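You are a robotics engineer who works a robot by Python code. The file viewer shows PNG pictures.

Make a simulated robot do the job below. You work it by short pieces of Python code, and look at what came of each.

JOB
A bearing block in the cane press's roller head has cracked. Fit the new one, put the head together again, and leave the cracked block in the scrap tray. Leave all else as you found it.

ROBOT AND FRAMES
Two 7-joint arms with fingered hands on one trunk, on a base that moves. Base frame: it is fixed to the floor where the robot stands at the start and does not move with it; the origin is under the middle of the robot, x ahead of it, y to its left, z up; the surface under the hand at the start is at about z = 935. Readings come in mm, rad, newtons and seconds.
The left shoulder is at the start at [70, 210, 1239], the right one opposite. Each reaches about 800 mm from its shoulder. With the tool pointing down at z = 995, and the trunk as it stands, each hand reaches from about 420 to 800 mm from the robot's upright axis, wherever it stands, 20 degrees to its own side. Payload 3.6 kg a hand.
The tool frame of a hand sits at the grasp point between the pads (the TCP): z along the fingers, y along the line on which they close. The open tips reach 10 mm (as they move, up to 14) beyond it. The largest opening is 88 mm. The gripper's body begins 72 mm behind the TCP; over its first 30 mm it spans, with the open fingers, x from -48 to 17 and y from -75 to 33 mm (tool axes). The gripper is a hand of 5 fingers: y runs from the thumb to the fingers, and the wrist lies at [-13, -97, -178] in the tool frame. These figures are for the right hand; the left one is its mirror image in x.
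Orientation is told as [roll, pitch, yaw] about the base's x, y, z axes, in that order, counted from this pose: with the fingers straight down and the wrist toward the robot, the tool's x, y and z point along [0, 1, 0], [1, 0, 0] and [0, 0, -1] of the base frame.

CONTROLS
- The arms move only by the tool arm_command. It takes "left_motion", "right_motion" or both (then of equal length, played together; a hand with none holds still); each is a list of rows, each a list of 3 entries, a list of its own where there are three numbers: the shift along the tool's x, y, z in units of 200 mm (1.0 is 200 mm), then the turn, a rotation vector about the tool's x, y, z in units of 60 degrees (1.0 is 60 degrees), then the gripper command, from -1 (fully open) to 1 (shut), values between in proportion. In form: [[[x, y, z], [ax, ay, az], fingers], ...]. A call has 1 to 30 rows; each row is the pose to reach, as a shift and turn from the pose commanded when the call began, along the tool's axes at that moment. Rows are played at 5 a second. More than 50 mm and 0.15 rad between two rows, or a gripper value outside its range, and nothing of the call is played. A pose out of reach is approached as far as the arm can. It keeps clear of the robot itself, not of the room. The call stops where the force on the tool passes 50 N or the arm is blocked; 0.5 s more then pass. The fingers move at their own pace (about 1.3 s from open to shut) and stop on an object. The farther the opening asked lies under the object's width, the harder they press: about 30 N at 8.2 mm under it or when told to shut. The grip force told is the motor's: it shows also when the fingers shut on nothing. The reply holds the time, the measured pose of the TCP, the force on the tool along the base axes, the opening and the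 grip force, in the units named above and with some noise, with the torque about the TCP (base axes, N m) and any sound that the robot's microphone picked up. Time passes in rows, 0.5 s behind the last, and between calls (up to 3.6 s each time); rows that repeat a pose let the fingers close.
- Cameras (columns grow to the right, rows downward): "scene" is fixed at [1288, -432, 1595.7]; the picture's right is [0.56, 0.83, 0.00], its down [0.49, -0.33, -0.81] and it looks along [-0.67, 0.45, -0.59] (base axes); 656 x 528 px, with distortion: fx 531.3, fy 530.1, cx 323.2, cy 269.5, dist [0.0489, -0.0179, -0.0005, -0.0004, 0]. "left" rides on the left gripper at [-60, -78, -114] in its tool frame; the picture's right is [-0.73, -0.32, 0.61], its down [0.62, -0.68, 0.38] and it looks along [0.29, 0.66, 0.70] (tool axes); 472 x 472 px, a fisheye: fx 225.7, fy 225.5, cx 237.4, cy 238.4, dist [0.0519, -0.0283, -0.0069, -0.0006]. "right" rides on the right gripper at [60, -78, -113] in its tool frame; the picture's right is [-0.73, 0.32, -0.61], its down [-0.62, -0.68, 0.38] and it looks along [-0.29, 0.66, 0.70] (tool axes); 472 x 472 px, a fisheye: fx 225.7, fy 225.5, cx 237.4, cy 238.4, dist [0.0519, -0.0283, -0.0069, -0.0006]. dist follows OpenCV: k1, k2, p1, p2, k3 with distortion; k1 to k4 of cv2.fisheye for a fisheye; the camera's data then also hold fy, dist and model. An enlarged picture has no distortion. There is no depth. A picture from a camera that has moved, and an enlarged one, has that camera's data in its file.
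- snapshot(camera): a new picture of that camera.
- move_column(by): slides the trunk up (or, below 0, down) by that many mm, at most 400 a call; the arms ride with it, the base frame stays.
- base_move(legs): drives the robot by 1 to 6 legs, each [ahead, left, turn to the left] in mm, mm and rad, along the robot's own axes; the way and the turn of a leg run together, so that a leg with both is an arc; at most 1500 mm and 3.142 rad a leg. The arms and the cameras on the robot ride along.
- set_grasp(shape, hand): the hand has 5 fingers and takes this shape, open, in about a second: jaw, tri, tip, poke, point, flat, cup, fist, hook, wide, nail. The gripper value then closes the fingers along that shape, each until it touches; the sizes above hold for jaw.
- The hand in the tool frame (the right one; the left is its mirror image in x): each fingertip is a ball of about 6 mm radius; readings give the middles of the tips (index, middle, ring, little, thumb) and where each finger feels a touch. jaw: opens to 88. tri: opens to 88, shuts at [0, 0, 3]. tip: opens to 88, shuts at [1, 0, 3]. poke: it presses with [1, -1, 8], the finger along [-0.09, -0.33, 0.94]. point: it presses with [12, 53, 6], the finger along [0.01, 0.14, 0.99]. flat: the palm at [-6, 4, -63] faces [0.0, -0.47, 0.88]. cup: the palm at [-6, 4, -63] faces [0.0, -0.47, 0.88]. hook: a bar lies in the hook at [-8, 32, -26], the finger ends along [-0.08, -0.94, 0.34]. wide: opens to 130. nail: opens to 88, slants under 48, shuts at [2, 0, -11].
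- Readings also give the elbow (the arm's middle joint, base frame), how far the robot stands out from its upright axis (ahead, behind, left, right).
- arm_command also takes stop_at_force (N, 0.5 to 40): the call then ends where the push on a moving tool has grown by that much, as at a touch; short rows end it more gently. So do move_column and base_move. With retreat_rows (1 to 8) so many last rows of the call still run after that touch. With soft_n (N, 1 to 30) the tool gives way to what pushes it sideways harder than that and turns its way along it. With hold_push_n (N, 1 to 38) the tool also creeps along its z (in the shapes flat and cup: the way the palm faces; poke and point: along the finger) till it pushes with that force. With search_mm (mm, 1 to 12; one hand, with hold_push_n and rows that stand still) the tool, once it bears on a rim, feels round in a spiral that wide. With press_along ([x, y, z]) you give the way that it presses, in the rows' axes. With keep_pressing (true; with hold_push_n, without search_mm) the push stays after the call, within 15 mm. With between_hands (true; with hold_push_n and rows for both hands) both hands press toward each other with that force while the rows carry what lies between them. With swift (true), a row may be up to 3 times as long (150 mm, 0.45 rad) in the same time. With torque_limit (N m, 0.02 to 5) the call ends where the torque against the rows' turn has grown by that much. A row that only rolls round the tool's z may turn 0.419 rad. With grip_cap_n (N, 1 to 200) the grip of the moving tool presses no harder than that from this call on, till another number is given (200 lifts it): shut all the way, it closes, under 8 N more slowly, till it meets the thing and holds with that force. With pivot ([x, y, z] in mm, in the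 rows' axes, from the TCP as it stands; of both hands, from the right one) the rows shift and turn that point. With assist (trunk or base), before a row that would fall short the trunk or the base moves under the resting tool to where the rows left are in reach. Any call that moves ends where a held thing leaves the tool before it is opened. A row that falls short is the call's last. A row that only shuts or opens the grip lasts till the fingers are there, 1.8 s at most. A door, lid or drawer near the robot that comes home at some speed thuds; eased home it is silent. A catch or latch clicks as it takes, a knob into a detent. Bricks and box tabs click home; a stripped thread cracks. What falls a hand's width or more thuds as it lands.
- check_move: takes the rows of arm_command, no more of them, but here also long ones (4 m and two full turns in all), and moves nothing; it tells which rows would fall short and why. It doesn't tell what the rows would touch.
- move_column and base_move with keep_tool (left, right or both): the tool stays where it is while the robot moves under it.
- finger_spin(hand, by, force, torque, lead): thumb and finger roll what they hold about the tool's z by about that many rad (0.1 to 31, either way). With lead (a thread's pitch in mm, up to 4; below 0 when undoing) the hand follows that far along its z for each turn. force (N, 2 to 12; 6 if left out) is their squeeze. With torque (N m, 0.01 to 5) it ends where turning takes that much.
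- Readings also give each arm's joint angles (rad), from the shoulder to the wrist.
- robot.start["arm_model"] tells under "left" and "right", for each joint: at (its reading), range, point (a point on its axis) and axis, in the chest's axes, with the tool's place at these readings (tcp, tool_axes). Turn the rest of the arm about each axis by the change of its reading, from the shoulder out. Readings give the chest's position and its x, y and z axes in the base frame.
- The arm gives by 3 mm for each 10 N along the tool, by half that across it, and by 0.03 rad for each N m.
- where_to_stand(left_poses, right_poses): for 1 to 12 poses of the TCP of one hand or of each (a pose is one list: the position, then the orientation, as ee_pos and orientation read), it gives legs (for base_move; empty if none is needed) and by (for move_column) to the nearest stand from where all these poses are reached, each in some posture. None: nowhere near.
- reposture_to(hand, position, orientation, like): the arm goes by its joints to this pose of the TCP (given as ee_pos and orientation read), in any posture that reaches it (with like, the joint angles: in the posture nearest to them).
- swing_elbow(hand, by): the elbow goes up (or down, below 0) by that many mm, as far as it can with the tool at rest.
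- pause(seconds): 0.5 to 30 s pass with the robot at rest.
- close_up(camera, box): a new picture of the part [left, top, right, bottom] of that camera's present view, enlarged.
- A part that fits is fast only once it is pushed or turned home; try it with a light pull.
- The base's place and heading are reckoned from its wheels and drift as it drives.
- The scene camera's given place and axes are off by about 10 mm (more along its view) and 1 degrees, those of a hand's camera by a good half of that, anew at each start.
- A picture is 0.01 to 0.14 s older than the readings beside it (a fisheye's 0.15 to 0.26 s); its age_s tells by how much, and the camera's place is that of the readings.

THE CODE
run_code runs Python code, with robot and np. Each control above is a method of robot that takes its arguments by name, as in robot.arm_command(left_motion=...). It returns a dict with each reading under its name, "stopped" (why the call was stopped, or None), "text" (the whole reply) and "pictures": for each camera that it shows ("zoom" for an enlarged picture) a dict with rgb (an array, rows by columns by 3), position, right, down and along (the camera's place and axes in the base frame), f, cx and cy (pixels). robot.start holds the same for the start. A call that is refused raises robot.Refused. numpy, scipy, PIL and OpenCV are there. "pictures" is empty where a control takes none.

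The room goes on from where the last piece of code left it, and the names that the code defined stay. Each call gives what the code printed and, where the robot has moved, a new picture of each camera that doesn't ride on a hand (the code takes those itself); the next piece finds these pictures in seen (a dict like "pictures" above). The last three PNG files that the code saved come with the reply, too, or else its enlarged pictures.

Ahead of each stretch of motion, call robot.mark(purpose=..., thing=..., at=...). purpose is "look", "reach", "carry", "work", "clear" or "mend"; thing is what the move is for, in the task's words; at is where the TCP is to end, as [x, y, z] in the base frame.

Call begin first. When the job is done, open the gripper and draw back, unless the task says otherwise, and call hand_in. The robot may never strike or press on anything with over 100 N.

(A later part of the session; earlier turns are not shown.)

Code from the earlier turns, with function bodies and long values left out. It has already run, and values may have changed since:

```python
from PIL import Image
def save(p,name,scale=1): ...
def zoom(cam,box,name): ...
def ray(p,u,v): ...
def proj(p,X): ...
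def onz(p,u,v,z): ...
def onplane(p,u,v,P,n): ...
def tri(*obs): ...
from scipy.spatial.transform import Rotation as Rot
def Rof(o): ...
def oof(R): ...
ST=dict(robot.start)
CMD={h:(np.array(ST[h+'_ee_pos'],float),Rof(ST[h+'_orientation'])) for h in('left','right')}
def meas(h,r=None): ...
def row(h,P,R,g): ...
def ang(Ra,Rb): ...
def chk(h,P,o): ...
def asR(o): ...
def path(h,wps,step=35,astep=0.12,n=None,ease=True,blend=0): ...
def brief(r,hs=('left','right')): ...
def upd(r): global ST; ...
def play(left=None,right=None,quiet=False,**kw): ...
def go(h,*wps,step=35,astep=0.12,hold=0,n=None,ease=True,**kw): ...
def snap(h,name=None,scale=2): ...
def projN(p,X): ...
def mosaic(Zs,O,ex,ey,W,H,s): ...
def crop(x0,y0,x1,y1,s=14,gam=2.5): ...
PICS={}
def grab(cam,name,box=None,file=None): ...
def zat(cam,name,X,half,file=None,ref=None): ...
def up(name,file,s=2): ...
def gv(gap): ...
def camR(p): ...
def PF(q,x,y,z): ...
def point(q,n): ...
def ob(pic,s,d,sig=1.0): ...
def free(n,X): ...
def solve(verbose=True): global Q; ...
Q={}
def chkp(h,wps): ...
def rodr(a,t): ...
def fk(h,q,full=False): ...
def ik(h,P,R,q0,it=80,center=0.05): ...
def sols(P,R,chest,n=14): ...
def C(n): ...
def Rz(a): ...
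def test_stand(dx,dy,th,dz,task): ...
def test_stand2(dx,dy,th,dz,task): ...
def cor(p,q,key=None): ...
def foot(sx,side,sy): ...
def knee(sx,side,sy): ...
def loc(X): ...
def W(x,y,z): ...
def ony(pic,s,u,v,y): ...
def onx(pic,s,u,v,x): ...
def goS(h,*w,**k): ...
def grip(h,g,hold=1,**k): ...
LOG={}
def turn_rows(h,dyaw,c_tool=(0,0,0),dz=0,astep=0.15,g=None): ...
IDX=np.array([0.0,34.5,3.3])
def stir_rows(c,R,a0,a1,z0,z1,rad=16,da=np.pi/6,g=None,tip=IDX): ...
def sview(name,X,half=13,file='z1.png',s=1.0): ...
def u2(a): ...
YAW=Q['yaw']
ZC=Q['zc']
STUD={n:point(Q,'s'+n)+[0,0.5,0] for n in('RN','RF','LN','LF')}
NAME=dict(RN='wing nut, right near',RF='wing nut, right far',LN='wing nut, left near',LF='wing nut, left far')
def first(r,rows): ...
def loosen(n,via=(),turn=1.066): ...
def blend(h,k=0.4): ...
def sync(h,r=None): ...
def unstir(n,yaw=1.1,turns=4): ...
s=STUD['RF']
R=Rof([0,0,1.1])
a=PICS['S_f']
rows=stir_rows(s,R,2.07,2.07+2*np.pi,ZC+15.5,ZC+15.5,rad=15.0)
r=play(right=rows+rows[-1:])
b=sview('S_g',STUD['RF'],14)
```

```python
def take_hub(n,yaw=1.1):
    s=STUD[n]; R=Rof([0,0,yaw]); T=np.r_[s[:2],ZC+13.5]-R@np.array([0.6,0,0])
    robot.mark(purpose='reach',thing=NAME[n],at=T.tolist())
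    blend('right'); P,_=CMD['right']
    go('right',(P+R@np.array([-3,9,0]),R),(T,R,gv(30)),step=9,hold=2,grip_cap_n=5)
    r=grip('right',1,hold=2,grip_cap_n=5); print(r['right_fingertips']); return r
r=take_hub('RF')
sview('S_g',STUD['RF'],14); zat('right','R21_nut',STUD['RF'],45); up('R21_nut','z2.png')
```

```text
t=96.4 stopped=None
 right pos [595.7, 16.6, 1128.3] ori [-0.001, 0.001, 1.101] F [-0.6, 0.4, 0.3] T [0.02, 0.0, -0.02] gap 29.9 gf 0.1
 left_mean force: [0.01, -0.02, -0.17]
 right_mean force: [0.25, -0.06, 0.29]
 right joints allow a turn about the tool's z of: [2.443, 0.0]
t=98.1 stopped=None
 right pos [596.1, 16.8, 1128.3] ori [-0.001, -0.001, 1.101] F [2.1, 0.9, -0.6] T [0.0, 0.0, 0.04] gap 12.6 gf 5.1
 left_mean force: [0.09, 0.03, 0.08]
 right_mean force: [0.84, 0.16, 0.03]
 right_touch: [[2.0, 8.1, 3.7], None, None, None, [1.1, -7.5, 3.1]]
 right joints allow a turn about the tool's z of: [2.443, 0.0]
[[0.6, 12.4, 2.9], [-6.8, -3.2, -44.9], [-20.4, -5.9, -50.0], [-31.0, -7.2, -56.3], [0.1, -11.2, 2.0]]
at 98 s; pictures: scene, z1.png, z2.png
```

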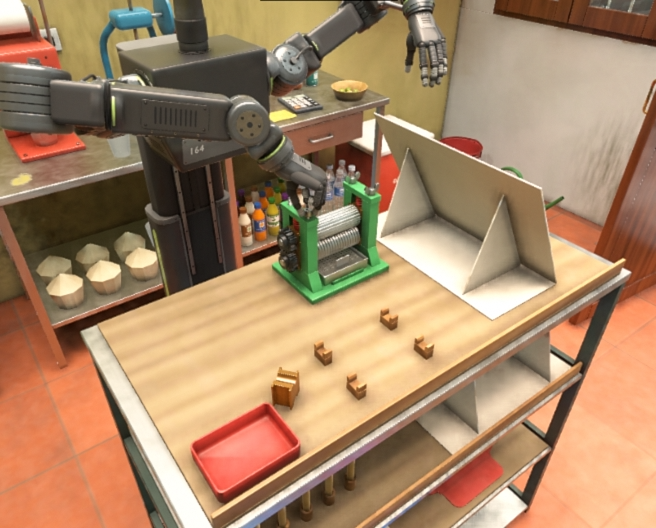

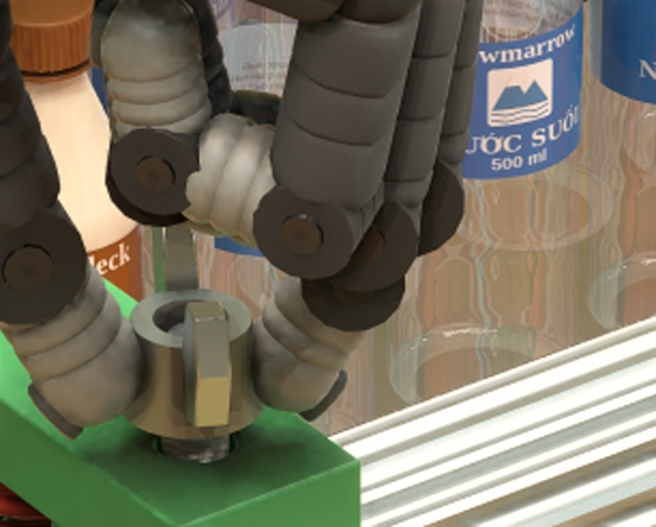

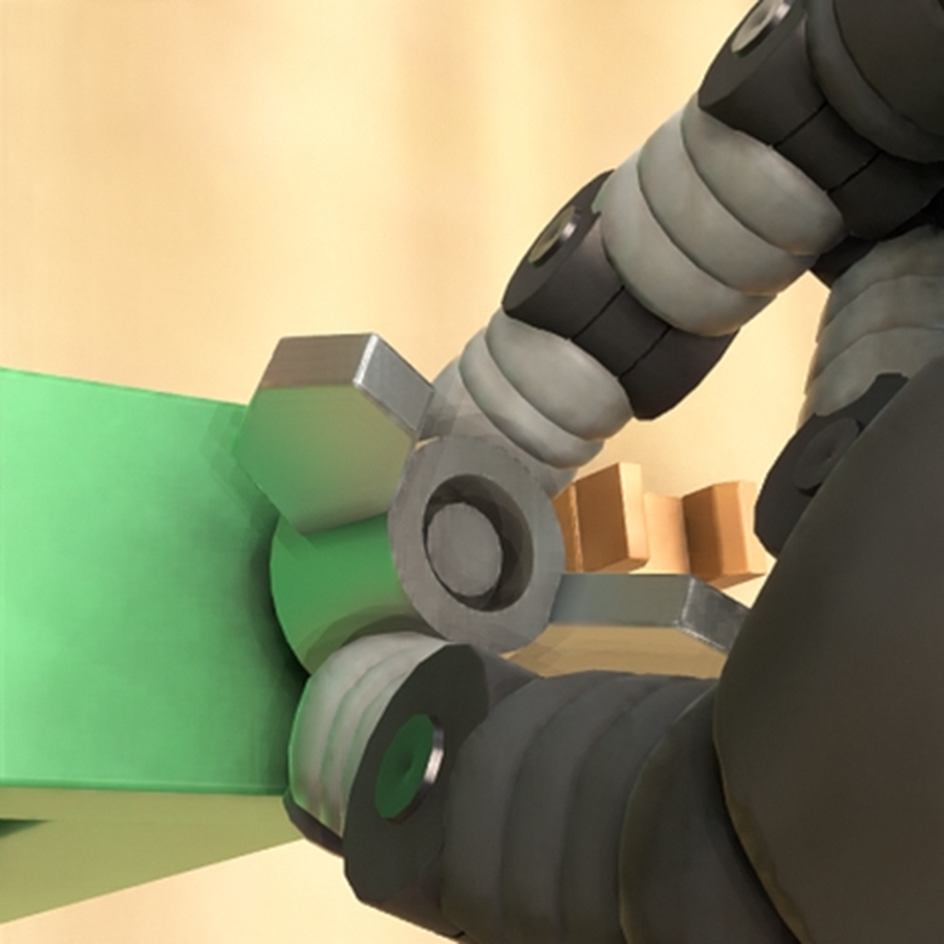

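```python
LOG['RF']=dict(meas=meas('right'),cmd=CMD['right'],touch=ST.get('right_touch'))
robot.mark(purpose='carry',thing=NAME['RF'],at=[660,-120,957])
P,R=CMD['right']
r=go('right',(P+[0,0,18],),step=3,ease=False,stop_at_force=3.5); print(r['right_fingertips'])
sview('S_g',STUD['RF']+[0,0,8],14); zat('right','R22_nut',meas('right')[0],45); up('R22_nut','z2.png')
```

```text
t=99.9 stopped=None
 right pos [596.3, 16.7, 1147.8] ori [-0.001, -0.001, 1.101] F [-1.4, 0.1, -1.1] T [-0.02, -0.01, 0.0] gap 12.5 gf 4.9
 right_touch: [[-0.1, 8.4, 3.4], None, None, None, [1.8, -6.8, 3.1]]
 right joints allow a turn about the tool's z of: [2.269, 0.0]
[[0.4, 11.2, 3.2], [-6.9, -1.6, -49.1], [-20.9, -4.8, -53.6], [-30.8, -4.5, -57.3], [1.1, -12.1, 2.2]]
at 100 s; pictures: scene, z1.png, z2.png
```

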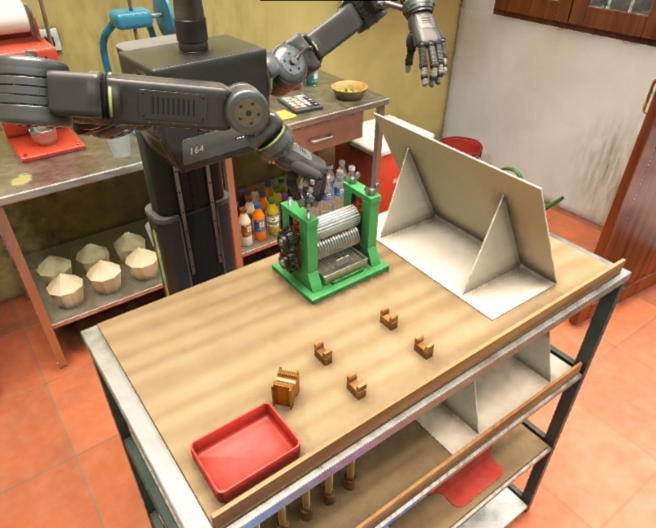

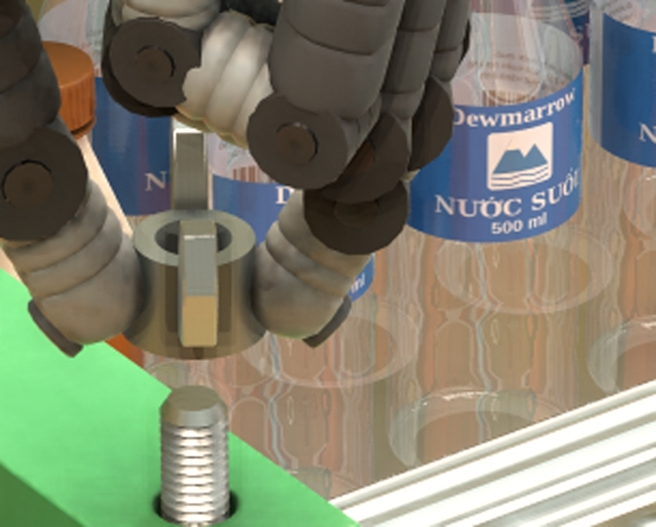

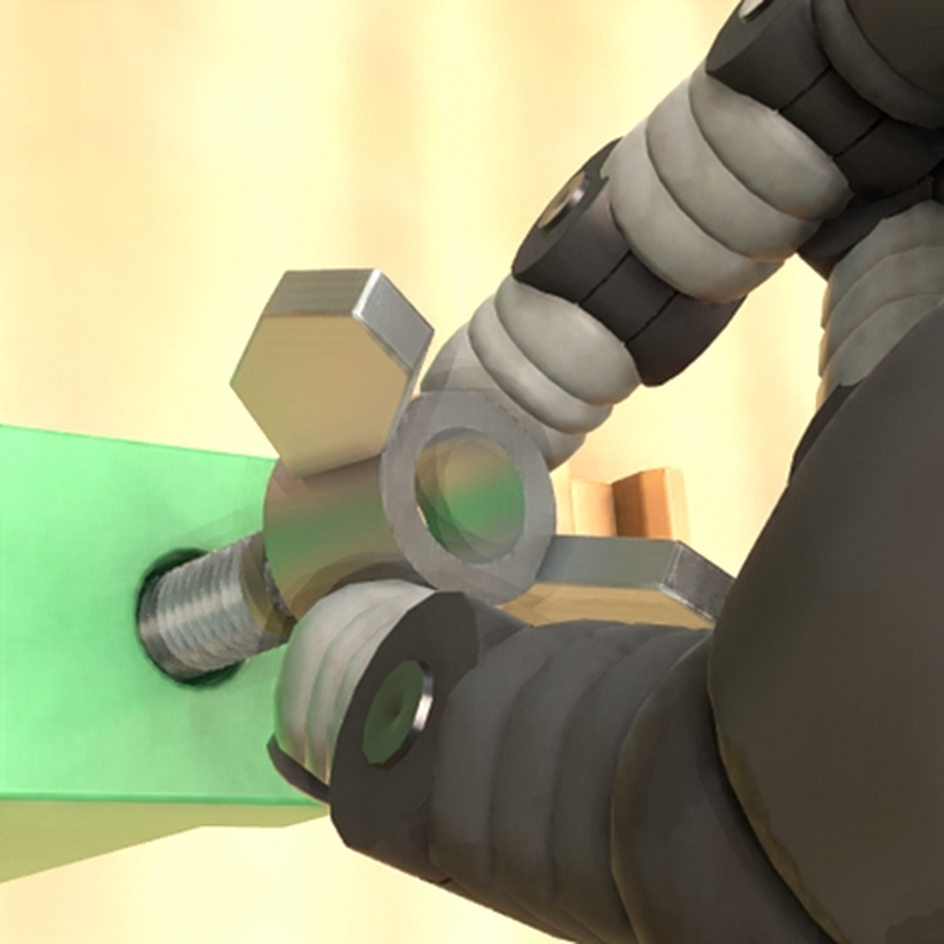

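```python
ZT=948.5
PARK={}
def setdown(name,xy,yaw,zt,via=(),F=2.0,hover=14,step=35,op=None):
    R=Rof([0,0,yaw]); T=np.array([xy[0],xy[1],zt])
    rows=path('right',list(via)+[(T+[0,0,hover],R)],step=step,astep=0.12)
    t=first(None,rows); assert 'every row' in t,t
    play(right=rows+rows[-1:]); blend('right',0.6)
    r=go('right',(T+[0,0,-6],R),step=3,ease=False,stop_at_force=F)
    PARK[name]=dict(pose=meas('right'),gap=r['right_finger_gap'])
    return r
blend('right')
r=setdown('nutRF',(660,-120),0.4,ZT+9,via=[([610,-15,1160],[0,0,1.0]),([655,-105,1120],[0,0,0.55])])
print(r['right_fingertips'])
sview('S_g',[660,-120,ZT+10],14); zat('right','R23_nut',meas('right')[0],45); up('R23_nut','z2.png')
```

```text
t=102.9 stopped=None
 right pos [659.5, -118.7, 971.4] ori [0.002, 0.007, 0.401] F [0.3, -1.0, -0.3] T [0.0, -0.01, 0.03] gap 10.9 gf 4.6
 right_touch: [[0.1, 7.3, 4.0], None, None, None, [1.0, -7.3, 3.1]]
 right joints allow a turn about the tool's z of: [2.094, -0.349]
t=105.0 stopped=stopped in row 7 (right hand): the force on the tool changed by as much as was asked; the commanded pose now lies on the row's line, as far along as the tool got
 right pos [659.4, -120.6, 953.5] ori [-0.003, -0.003, 0.402] F [0.1, -0.2, -0.2] T [-0.02, -0.02, -0.01] gap 10.7 gf 5.6
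 right_touch: [[1.8, 7.4, 4.4], None, None, None, [0.8, -8.0, 3.2]]
 right joints allow a turn about the tool's z of: [2.094, -0.349]
 stopped in row 7 (right hand): the force on the tool changed by as much as was asked; the commanded pose now lies on the row's line, as far along as the tool got
[[0.4, 11.2, 3.2], [-6.9, -1.6, -49.1], [-20.9, -4.8, -53.6], [-30.8, -4.5, -57.3], [-0.6, -12.2, 3.5]]
at 105 s; pictures: scene, z1.png, z2.png
```

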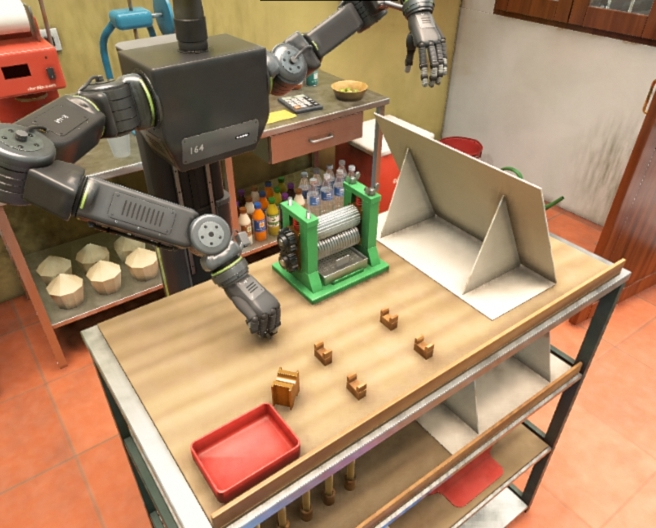

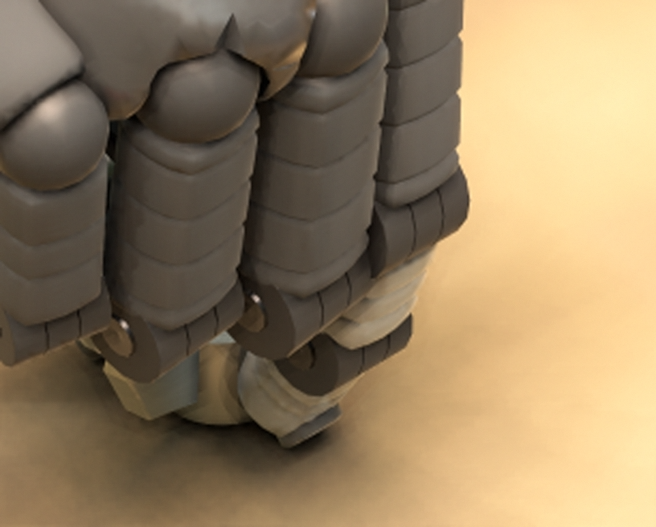

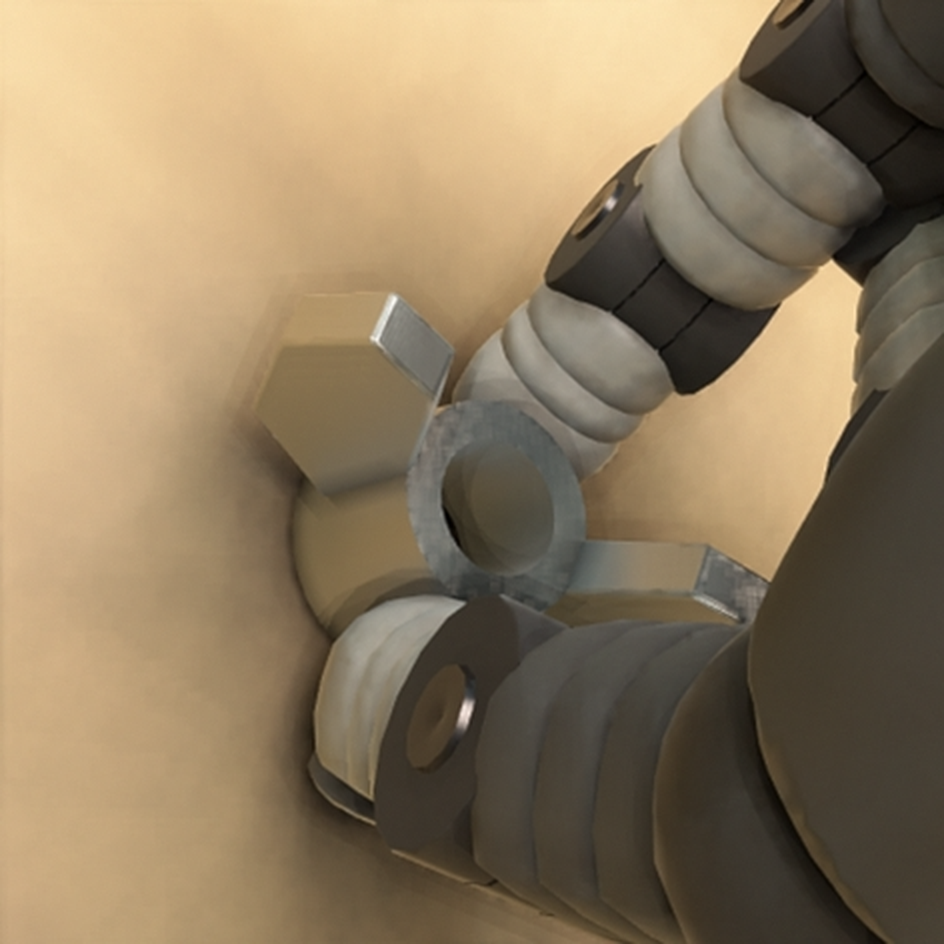

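```python
ZT=945.5
def release(g,up_=25,hold=2,thing='',**k):
    P,R=CMD['right']
    robot.mark(purpose='clear',thing=thing,at=(P+[0,0,up_]).tolist())
    play(right=[(P,R,g)]*(1+hold)+path('right',[(P+[0,0,up_],R,g)],step=12,ease=False)[0:0],quiet=True,**k)
    return go('right',(P+[0,0,up_],R,g),step=13,ease=False,quiet=True)
release(gv(28),25,thing=NAME['RF'])
zat('right','R24_nutRF',[660,-120,ZT+10],40); up('R24_nutRF','z3.png')
r=loosen('LF',via=[([645,-70,1130],[0,0,0.3]),([600,70,1185],[0,0,0.1])])
sview('S_f',STUD['LF'],14); zat('right','R25_nut',STUD['LF'],45); up('R25_nut','z2.png')
```

```text
t=112.0 stopped=None
 right pos [591.3, 155.0, 1152.6] ori [-0.001, 0.003, 0.036] F [0.5, -0.2, 0.5] T [0.0, 0.03, 0.01] gap 23.9 gf 0.1
 right joints allow a turn about the tool's z of: [0.524, -1.222]
t=113.4 stopped=None
 right pos [589.1, 150.7, 1130.2] ori [-0.001, 0.003, 0.036] F [-0.4, 0.7, -0.3] T [0.0, -0.03, -0.01] gap 23.9 gf 0.0
 right joints allow a turn about the tool's z of: [0.524, -1.222]
t=115.9 stopped=None
 right pos [589.3, 150.7, 1129.7] ori [-0.001, 0.001, 0.036] F [1.1, -1.0, -0.3] T [-0.02, -0.08, -0.01] gap 0.2 gf 24.5
 left_mean force: [0.01, 0.07, 0.03]
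 right_mean force: [0.39, -0.24, 0.03]
 right_touch: [[1.7, 1.4, 2.7], None, None, None, [0.3, -3.3, 1.3]]
 right joints allow a turn about the tool's z of: [0.524, -1.222]
t=118.4 stopped=None
 right pos [604.2, 159.9, 1131.4] ori [-0.001, -0.001, 1.099] F [1.5, -1.6, -3.5] T [0.01, -0.04, -0.03] gap 0.0 gf 25.0
 right_touch: [[1.9, 1.2, 3.2], None, None, None, [1.2, -3.5, 2.0]]
 right joints allow a turn about the tool's z of: [1.571, -0.175]
[[2.6, 3.3, 3.1], [-6.9, -2.5, -48.7], [-20.6, -3.7, -54.2], [-30.9, -6.5, -59.2], [1.0, -6.7, 1.9]]
at 118 s; pictures: scene, z3.png, z1.png, z2.png
```

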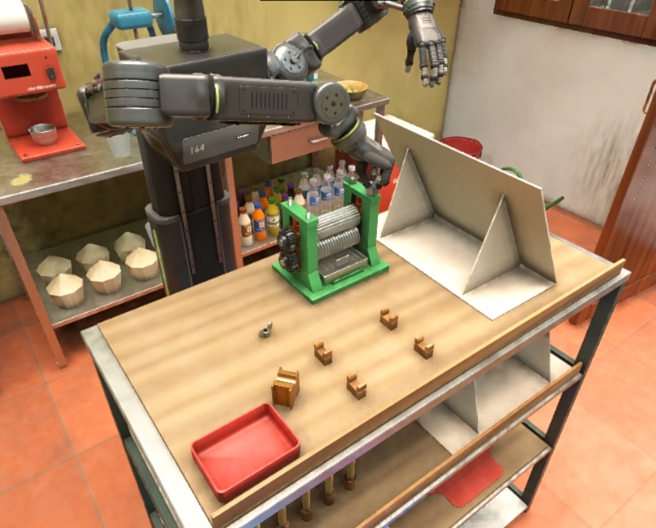

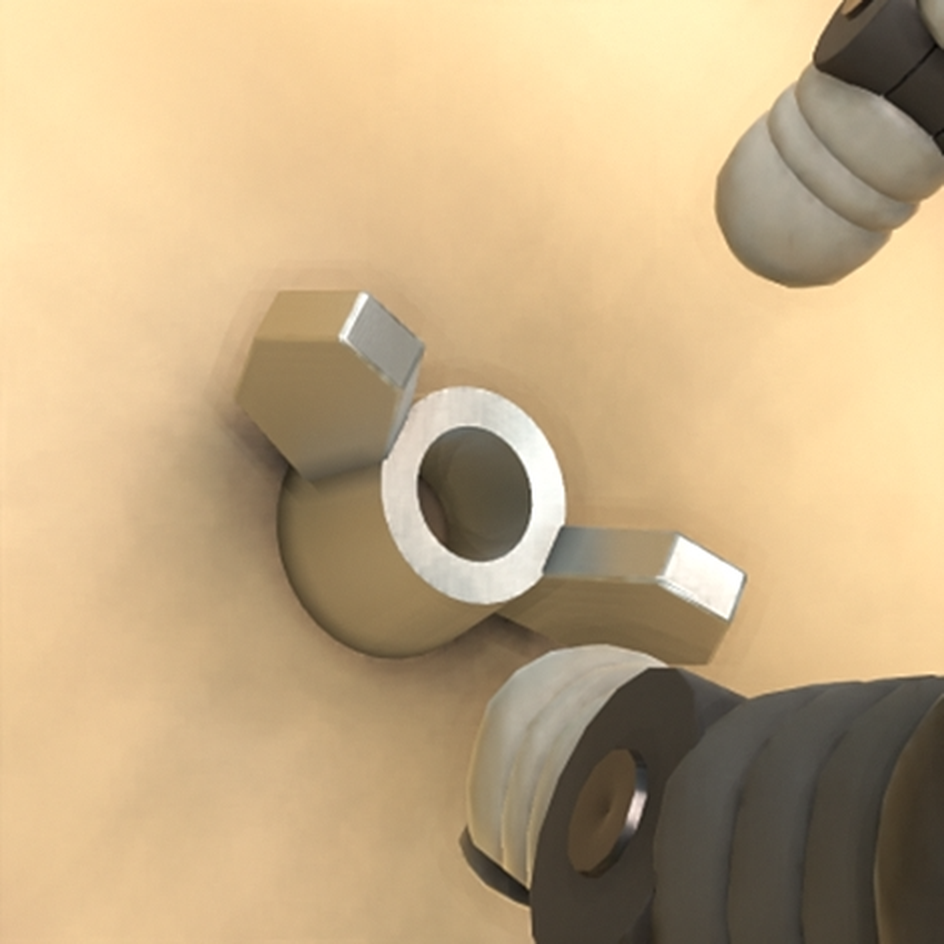

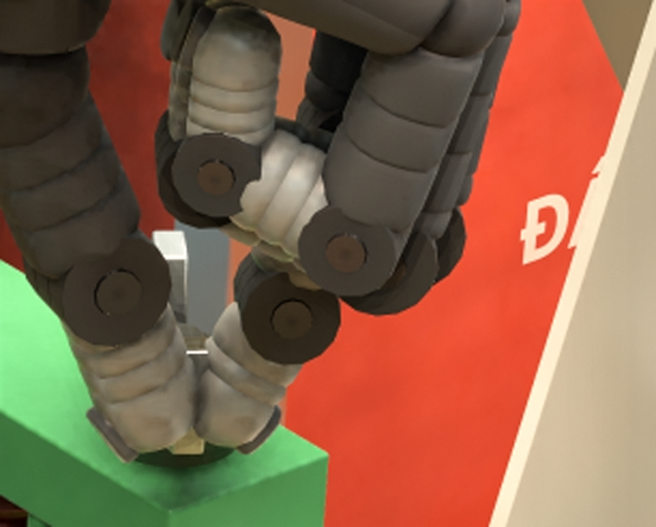

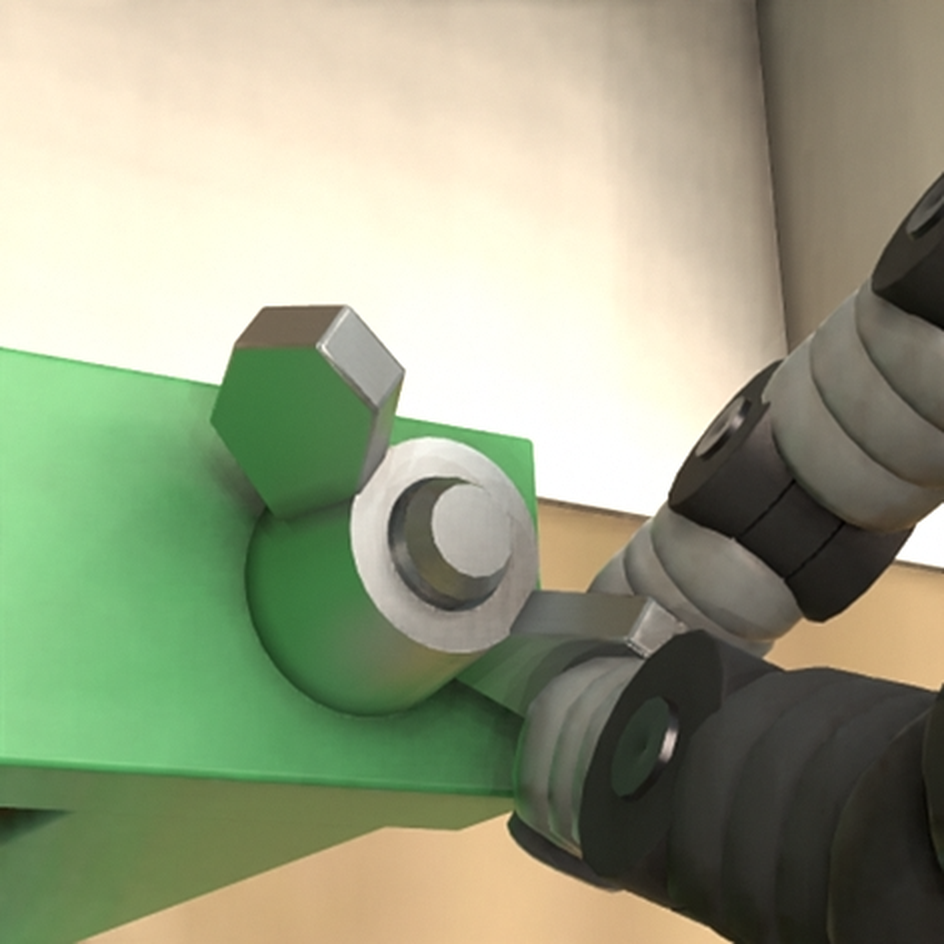

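```python
ob('R18_nut',2,{'sRF':(458,546),'cR++':(517,449)})
ob('R25_nut',2,{'sLF':(471,529),'cL++':(531,440)})
solve(False); print({n:point(Q,'s'+n) for n in STUD})
def unstir(n,yaw=1.1,turns=5):
    s=STUD[n]; blend('right'); P,R=CMD['right']; R=Rof([0,0,yaw]); z0=ZC+11.5
    robot.mark(purpose='work',thing=NAME[n],at=(np.r_[(s+15.2*u2(yaw+0.97))[:2],z0+4]-R@IDX).tolist())
    go('right',(P,R,gv(56)),n=2,hold=2,quiet=True)
    T0=(s+16*u2(yaw-0.1))[:2]
    rows=path('right',[(np.r_[T0,z0]-R@IDX,R)],step=10,ease=False)+stir_rows(s,R,yaw-0.1,yaw+0.97+turns*2*np.pi,z0,z0+4,rad=15.3,da=0.58)
    t=first(None,rows); assert 'every row' in t,t
    r=play(right=rows); print(len(rows),r['right_fingertips']); return r
r=unstir('LF')
sview('S_f',STUD['LF'],14); zat('right','R26_nut',STUD['LF'],45); up('R26_nut','z2.png')
```

```text
{'RN': array([ 535.19,   15.02, 1129.25]), 'RF': array([ 595.18,   17.07, 1129.25]), 'LN': array([ 530.05,  165.28, 1129.25]), 'LF': array([ 590.05,  167.33, 1129.25])}
t=134.9 stopped=None
 right pos [565.2, 150.3, 1134.5] ori [-0.001, -0.004, 1.096] F [0.0, 0.1, -0.3] T [0.01, -0.02, 0.01] gap 57.4 gf 0.1
 right joints allow a turn about the tool's z of: [1.571, -0.175]
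60 [[-0.1, 34.6, 2.7], [-7.0, -3.0, -39.5], [-20.8, -6.1, -47.0], [-30.7, -6.8, -51.9], [0.0, -34.3, 2.9]]
at 135 s; pictures: scene, z1.png, z2.png
```

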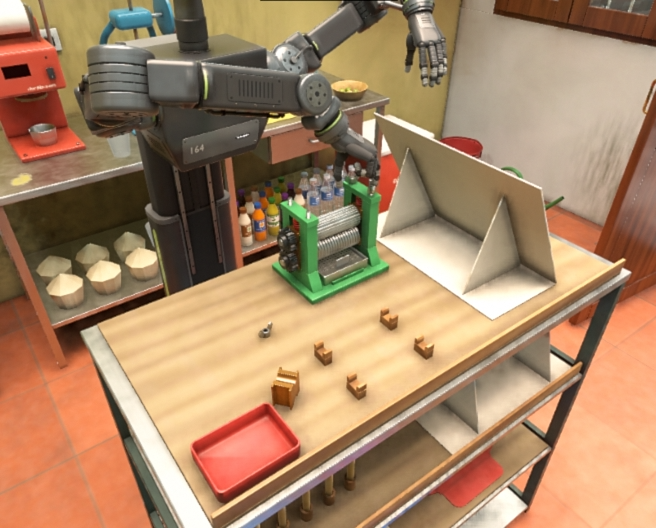

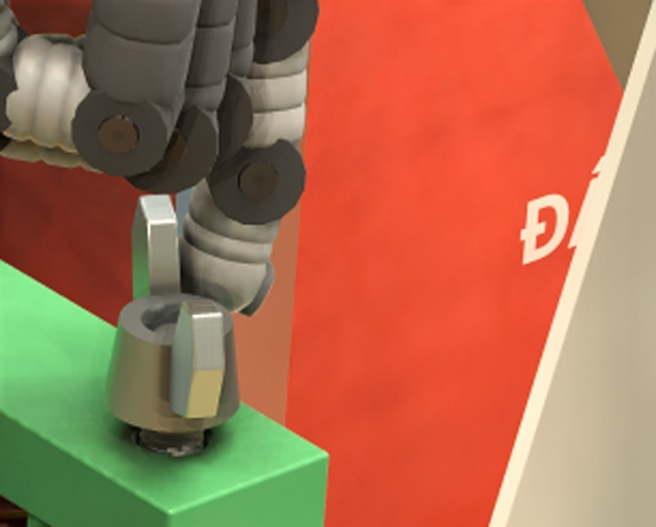

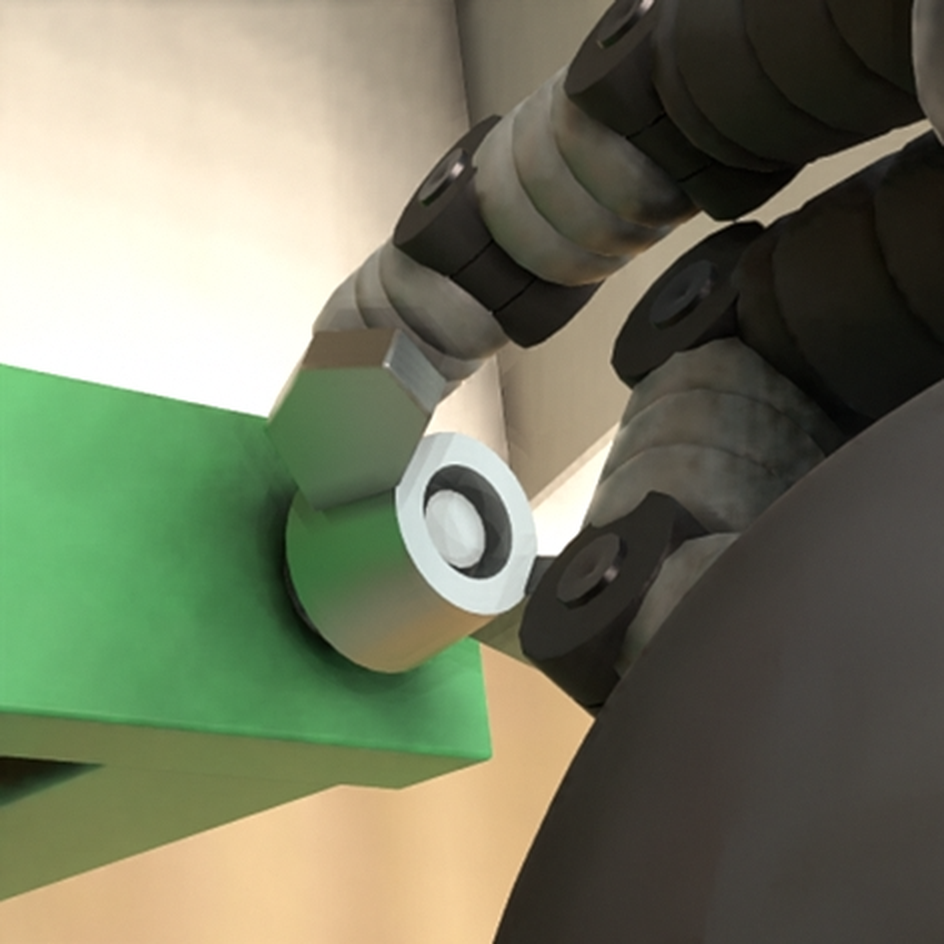

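```python
def lift_nut(n,dest):
    LOG[n]=dict(meas=meas('right'),cmd=CMD['right'],touch=ST.get('right_touch'))
    robot.mark(purpose='carry',thing=NAME[n],at=dest)
    P,R=CMD['right']
    r=go('right',(P+[0,0,18],),step=3,ease=False,stop_at_force=3.5); print(r['right_fingertips']); return r
r=take_hub('LF')
t=r['right_touch']; assert t[0] and t[4] and 10<r['right_finger_gap']<16 and abs(t[0][0]+t[4][0])/2<3
r=lift_nut('LF',[660,-180,954])
sview('S_g',STUD['LF']+[0,0,8],14); zat('right','R27_nut',meas('right')[0],45); up('R27_nut','z2.png')
```

```text
t=136.9 stopped=None
 right pos [589.6, 167.7, 1130.0] ori [-0.001, -0.001, 1.098] F [0.7, 0.8, 0.6] T [-0.01, 0.0, 0.0] gap 31.4 gf 0.1
 left_mean force: [0.25, -0.09, -0.22]
 right_mean force: [0.19, -0.24, 0.33]
 right joints allow a turn about the tool's z of: [1.571, -0.175]
t=138.9 stopped=None
 right pos [589.9, 167.7, 1130.2] ori [-0.001, -0.003, 1.098] F [0.9, 0.3, 0.7] T [-0.01, 0.02, 0.01] gap 11.1 gf 5.0
 left_mean force: [-0.09, 0.0, 0.07]
 right_mean force: [0.33, 0.11, 0.15]
 right_touch: [[1.2, 7.0, 3.9], None, None, None, [0.9, -8.1, 3.1]]
 right joints allow a turn about the tool's z of: [1.571, -0.175]
[[0.1, 10.8, 3.1], [-6.3, -1.7, -46.2], [-20.9, -5.8, -52.1], [-31.5, -5.7, -56.6], [0.4, -12.4, 2.3]]
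t=140.6 stopped=None
 right pos [590.2, 167.4, 1147.2] ori [-0.001, -0.001, 1.098] F [-0.1, 0.0, -0.3] T [0.01, -0.02, -0.02] gap 11.0 gf 5.1
 right_touch: [[1.1, 6.8, 3.7], None, None, None, [0.6, -7.2, 3.3]]
 right joints allow a turn about the tool's z of: [1.571, -0.175]
[[0.2, 10.7, 4.0], [-7.2, -2.8, -48.0], [-21.3, -3.7, -53.6], [-30.5, -5.5, -58.4], [0.4, -12.4, 2.3]]
at 141 s; pictures: scene, z1.png, z2.png
```

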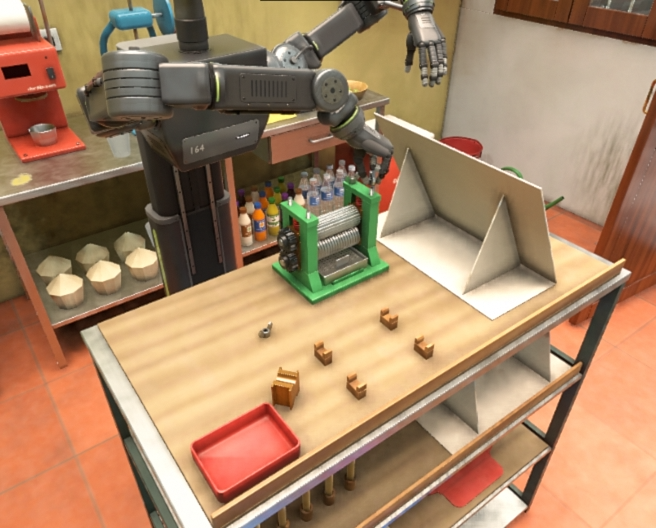

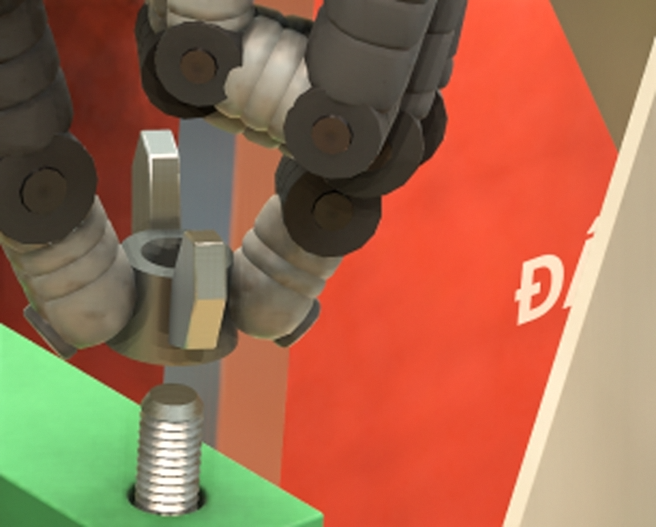

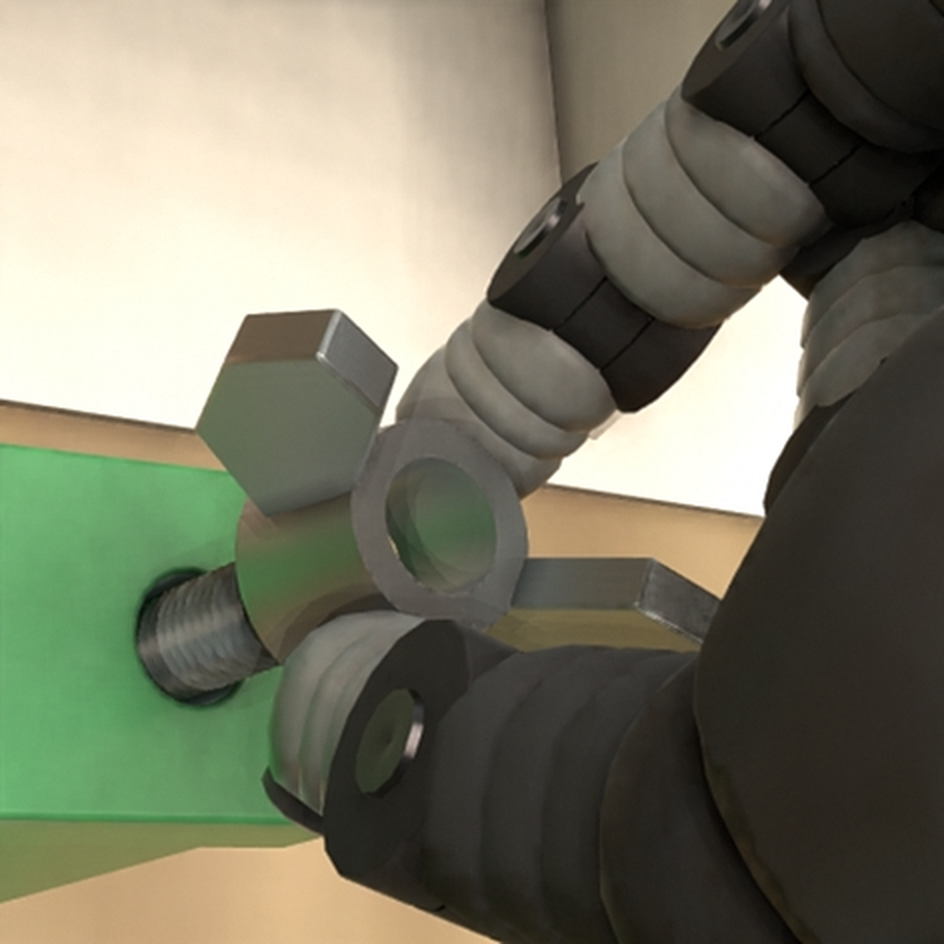

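```python
blend('right')
r=setdown('nutLF',(660,-180),0.4,ZT+9.5,via=[([620,120,1165],[0,0,1.0]),([655,-60,1130],[0,0,0.55]),([660,-165,1040],[0,0,0.4])],hover=11)
assert r['stopped'] and r['right_finger_gap']>8
release(gv(28),25,thing=NAME['LF'])
zat('right','R28_nutLF',[660,-180,ZT+10],40); up('R28_nutLF','z3.png')
r=loosen('LN',via=[([635,-110,1120],[0,0,0.3]),([565,40,1185],[0,0,0.1])])
sview('S_f',STUD['LN'],14); zat('right','R29_nut',STUD['LN'],45); up('R29_nut','z2.png')
```

```text
t=145.3 stopped=None
 right pos [659.7, -180.9, 966.9] ori [0.002, 0.002, 0.404] F [0.6, 0.4, -0.1] T [0.05, 0.0, 0.0] gap 12.0 gf 5.3
 right_touch: [[0.8, 6.7, 2.9], None, None, None, [0.5, -7.9, 3.1]]
 right joints allow a turn about the tool's z of: [2.094, -0.175]
t=147.1 stopped=stopped in row 6 (right hand): the force on the tool changed by as much as was asked; the commanded pose now lies on the row's line, as far along as the tool got
 right pos [661.2, -179.3, 953.7] ori [0.002, 0.002, 0.404] F [0.2, -0.3, 0.6] T [0.01, -0.03, 0.04] gap 12.3 gf 4.8
 right_touch: [[0.9, 7.3, 3.4], None, None, None, [1.0, -7.5, 2.8]]
 right joints allow a turn about the tool's z of: [2.094, -0.175]
 stopped in row 6 (right hand): the force on the tool changed by as much as was asked; the commanded pose now lies on the row's line, as far along as the tool got
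t=154.4 stopped=None
 right pos [532.1, 153.8, 1149.9] ori [-0.008, -0.002, 0.028] F [0.0, 0.3, 0.2] T [0.01, -0.02, -0.03] gap 22.8 gf 0.0
 right joints allow a turn about the tool's z of: [0.524, -1.396]
t=156.2 stopped=None
 right pos [531.1, 150.8, 1133.9] ori [0.003, 0.001, 0.037] F [-0.6, 0.0, -0.2] T [-0.01, -0.03, 0.0] gap 22.8 gf 0.0
 right joints allow a turn about the tool's z of: [0.524, -1.396]
t=158.3 stopped=None
 right pos [529.4, 150.7, 1132.7] ori [0.003, 0.001, 0.037] F [-0.4, -0.1, 0.7] T [0.01, -0.05, -0.02] gap 0.2 gf 24.6
 left_mean force: [0.06, -0.32, 0.14]
 right_mean force: [0.47, 0.08, 0.11]
 right_touch: [[1.0, 0.6, 3.0], None, None, None, [-0.2, -3.6, 2.5]]
 right joints allow a turn about the tool's z of: [0.524, -1.396]
t=160.7 stopped=None
 right pos [542.0, 158.6, 1133.1] ori [0.0, -0.01, 1.11] F [3.2, -0.8, -0.8] T [0.03, -0.01, -0.03] gap 0.2 gf 24.1
 right_touch: [[1.3, 1.8, 2.5], None, None, None, [-0.2, -2.9, 2.2]]
 right joints allow a turn about the tool's z of: [1.571, -0.175]
[[0.7, 4.5, 3.0], [-7.0, -2.6, -48.3], [-20.8, -4.3, -55.3], [-31.1, -4.8, -59.7], [0.4, -6.3, 2.2]]
at 161 s; pictures: scene, z3.png, z1.png, z2.png
```

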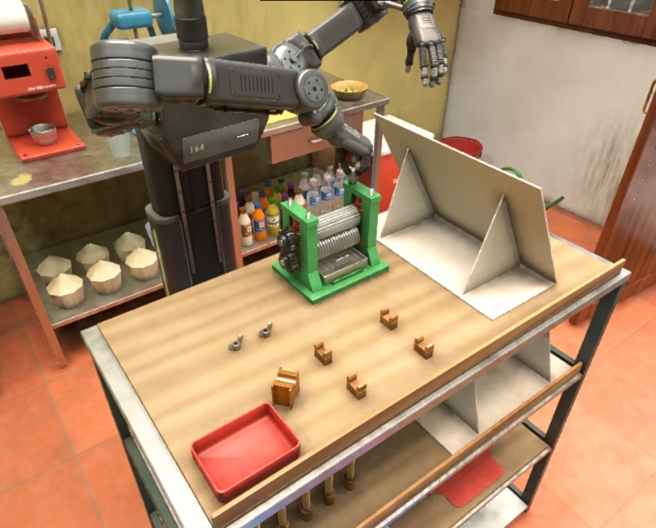

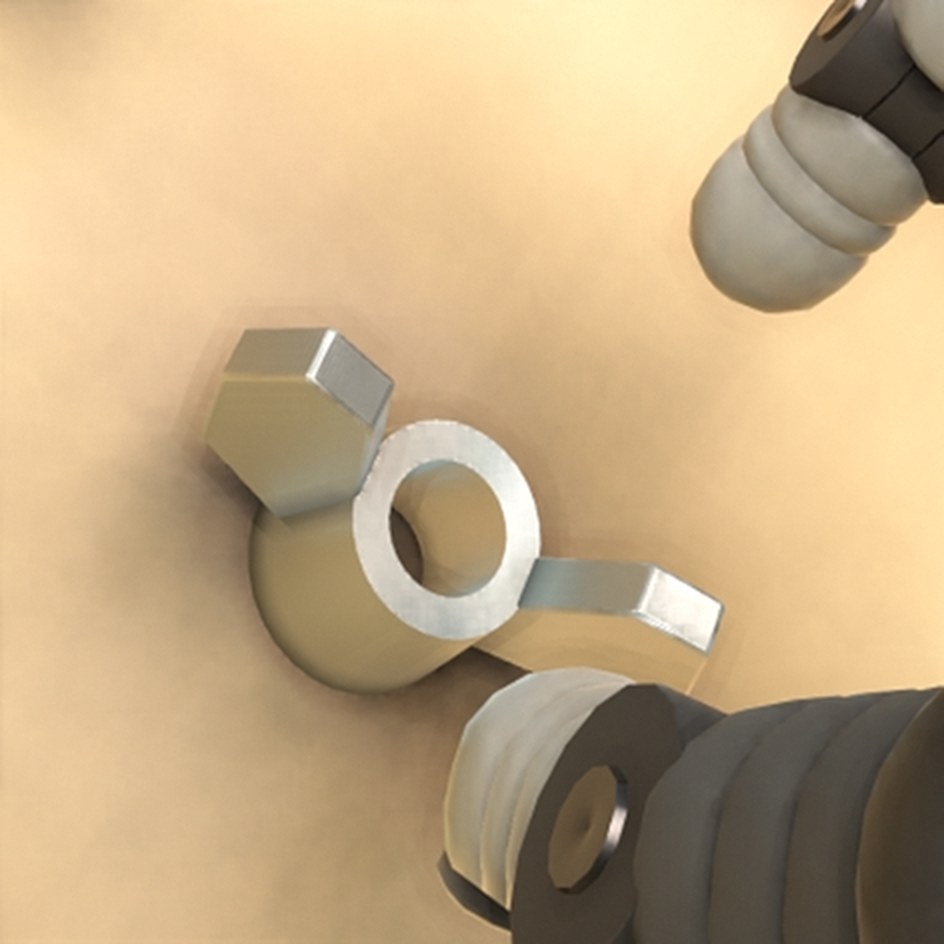

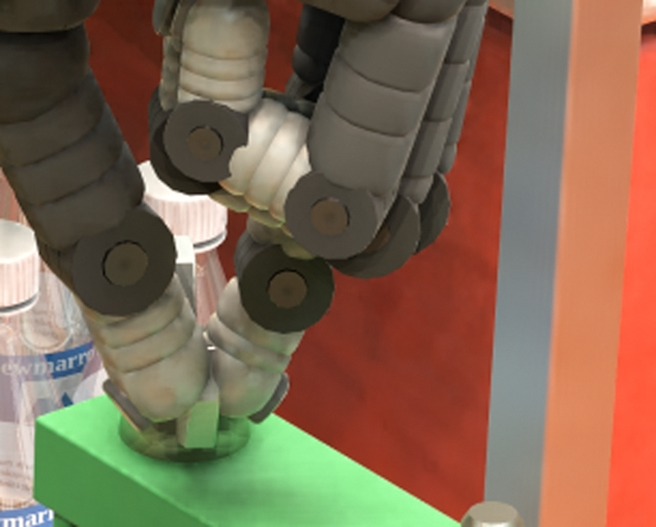

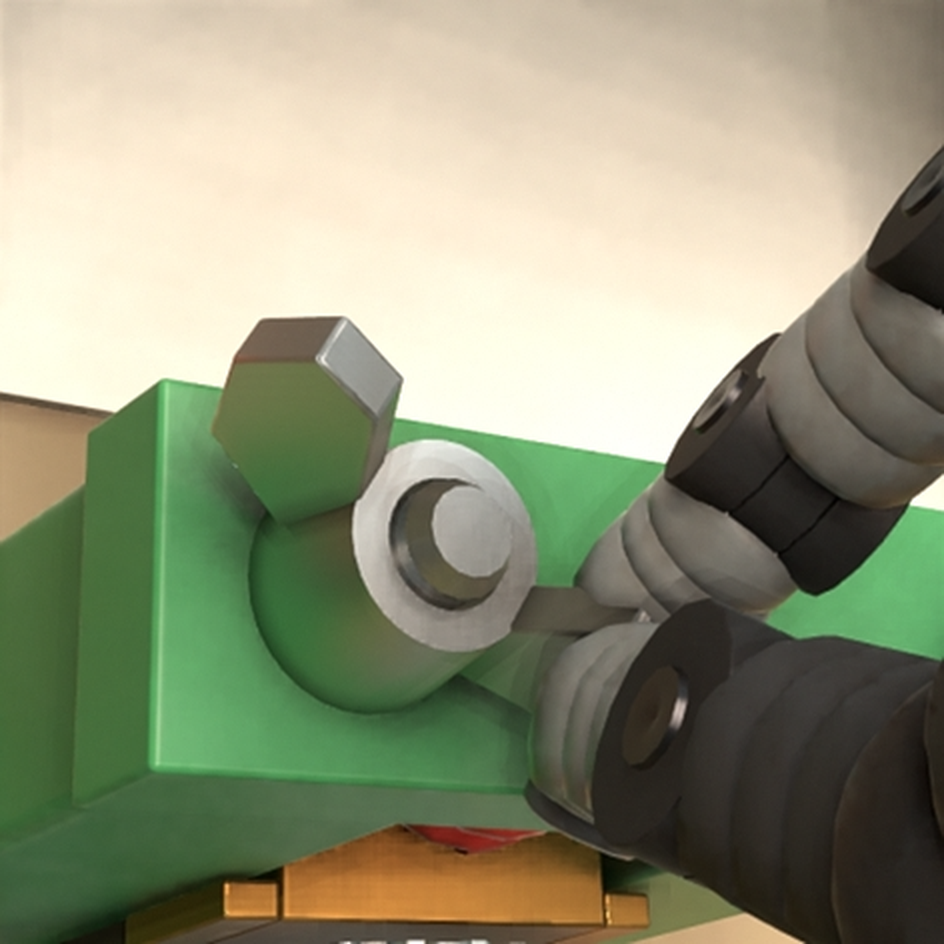

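```python
ob('R29_nut',2,{'sLN':(472,530),'cL-+':(164,380),'cL--':(152,768),'cL-+b':(90,432),'cL--b':(73,808)})
solve(False); print({n:point(Q,'s'+n) for n in STUD})
blend('right',0.5)
r=unstir('LN')
sview('S_f',STUD['LN'],14); zat('right','R30_nut',STUD['LN'],45); up('R30_nut','z2.png')
```

```text
{'RN': array([ 535.19,   15.01, 1129.26]), 'RF': array([ 595.2 ,   17.06, 1129.26]), 'LN': array([ 530.04,  165.23, 1129.26]), 'LF': array([ 590.05,  167.29, 1129.26])}
t=175.3 stopped=None
 right pos [506.7, 148.2, 1136.4] ori [0.002, 0.0, 1.098] F [0.4, 0.3, 0.5] T [0.01, -0.02, -0.03] gap 56.5 gf 0.0
 right joints allow a turn about the tool's z of: [1.571, -0.349]
60 [[-0.6, 33.8, 3.2], [-6.9, -3.3, -39.8], [-21.3, -6.0, -47.3], [-30.7, -7.0, -52.0], [-0.1, -34.3, 3.8]]
at 175 s; pictures: scene, z1.png, z2.png
```

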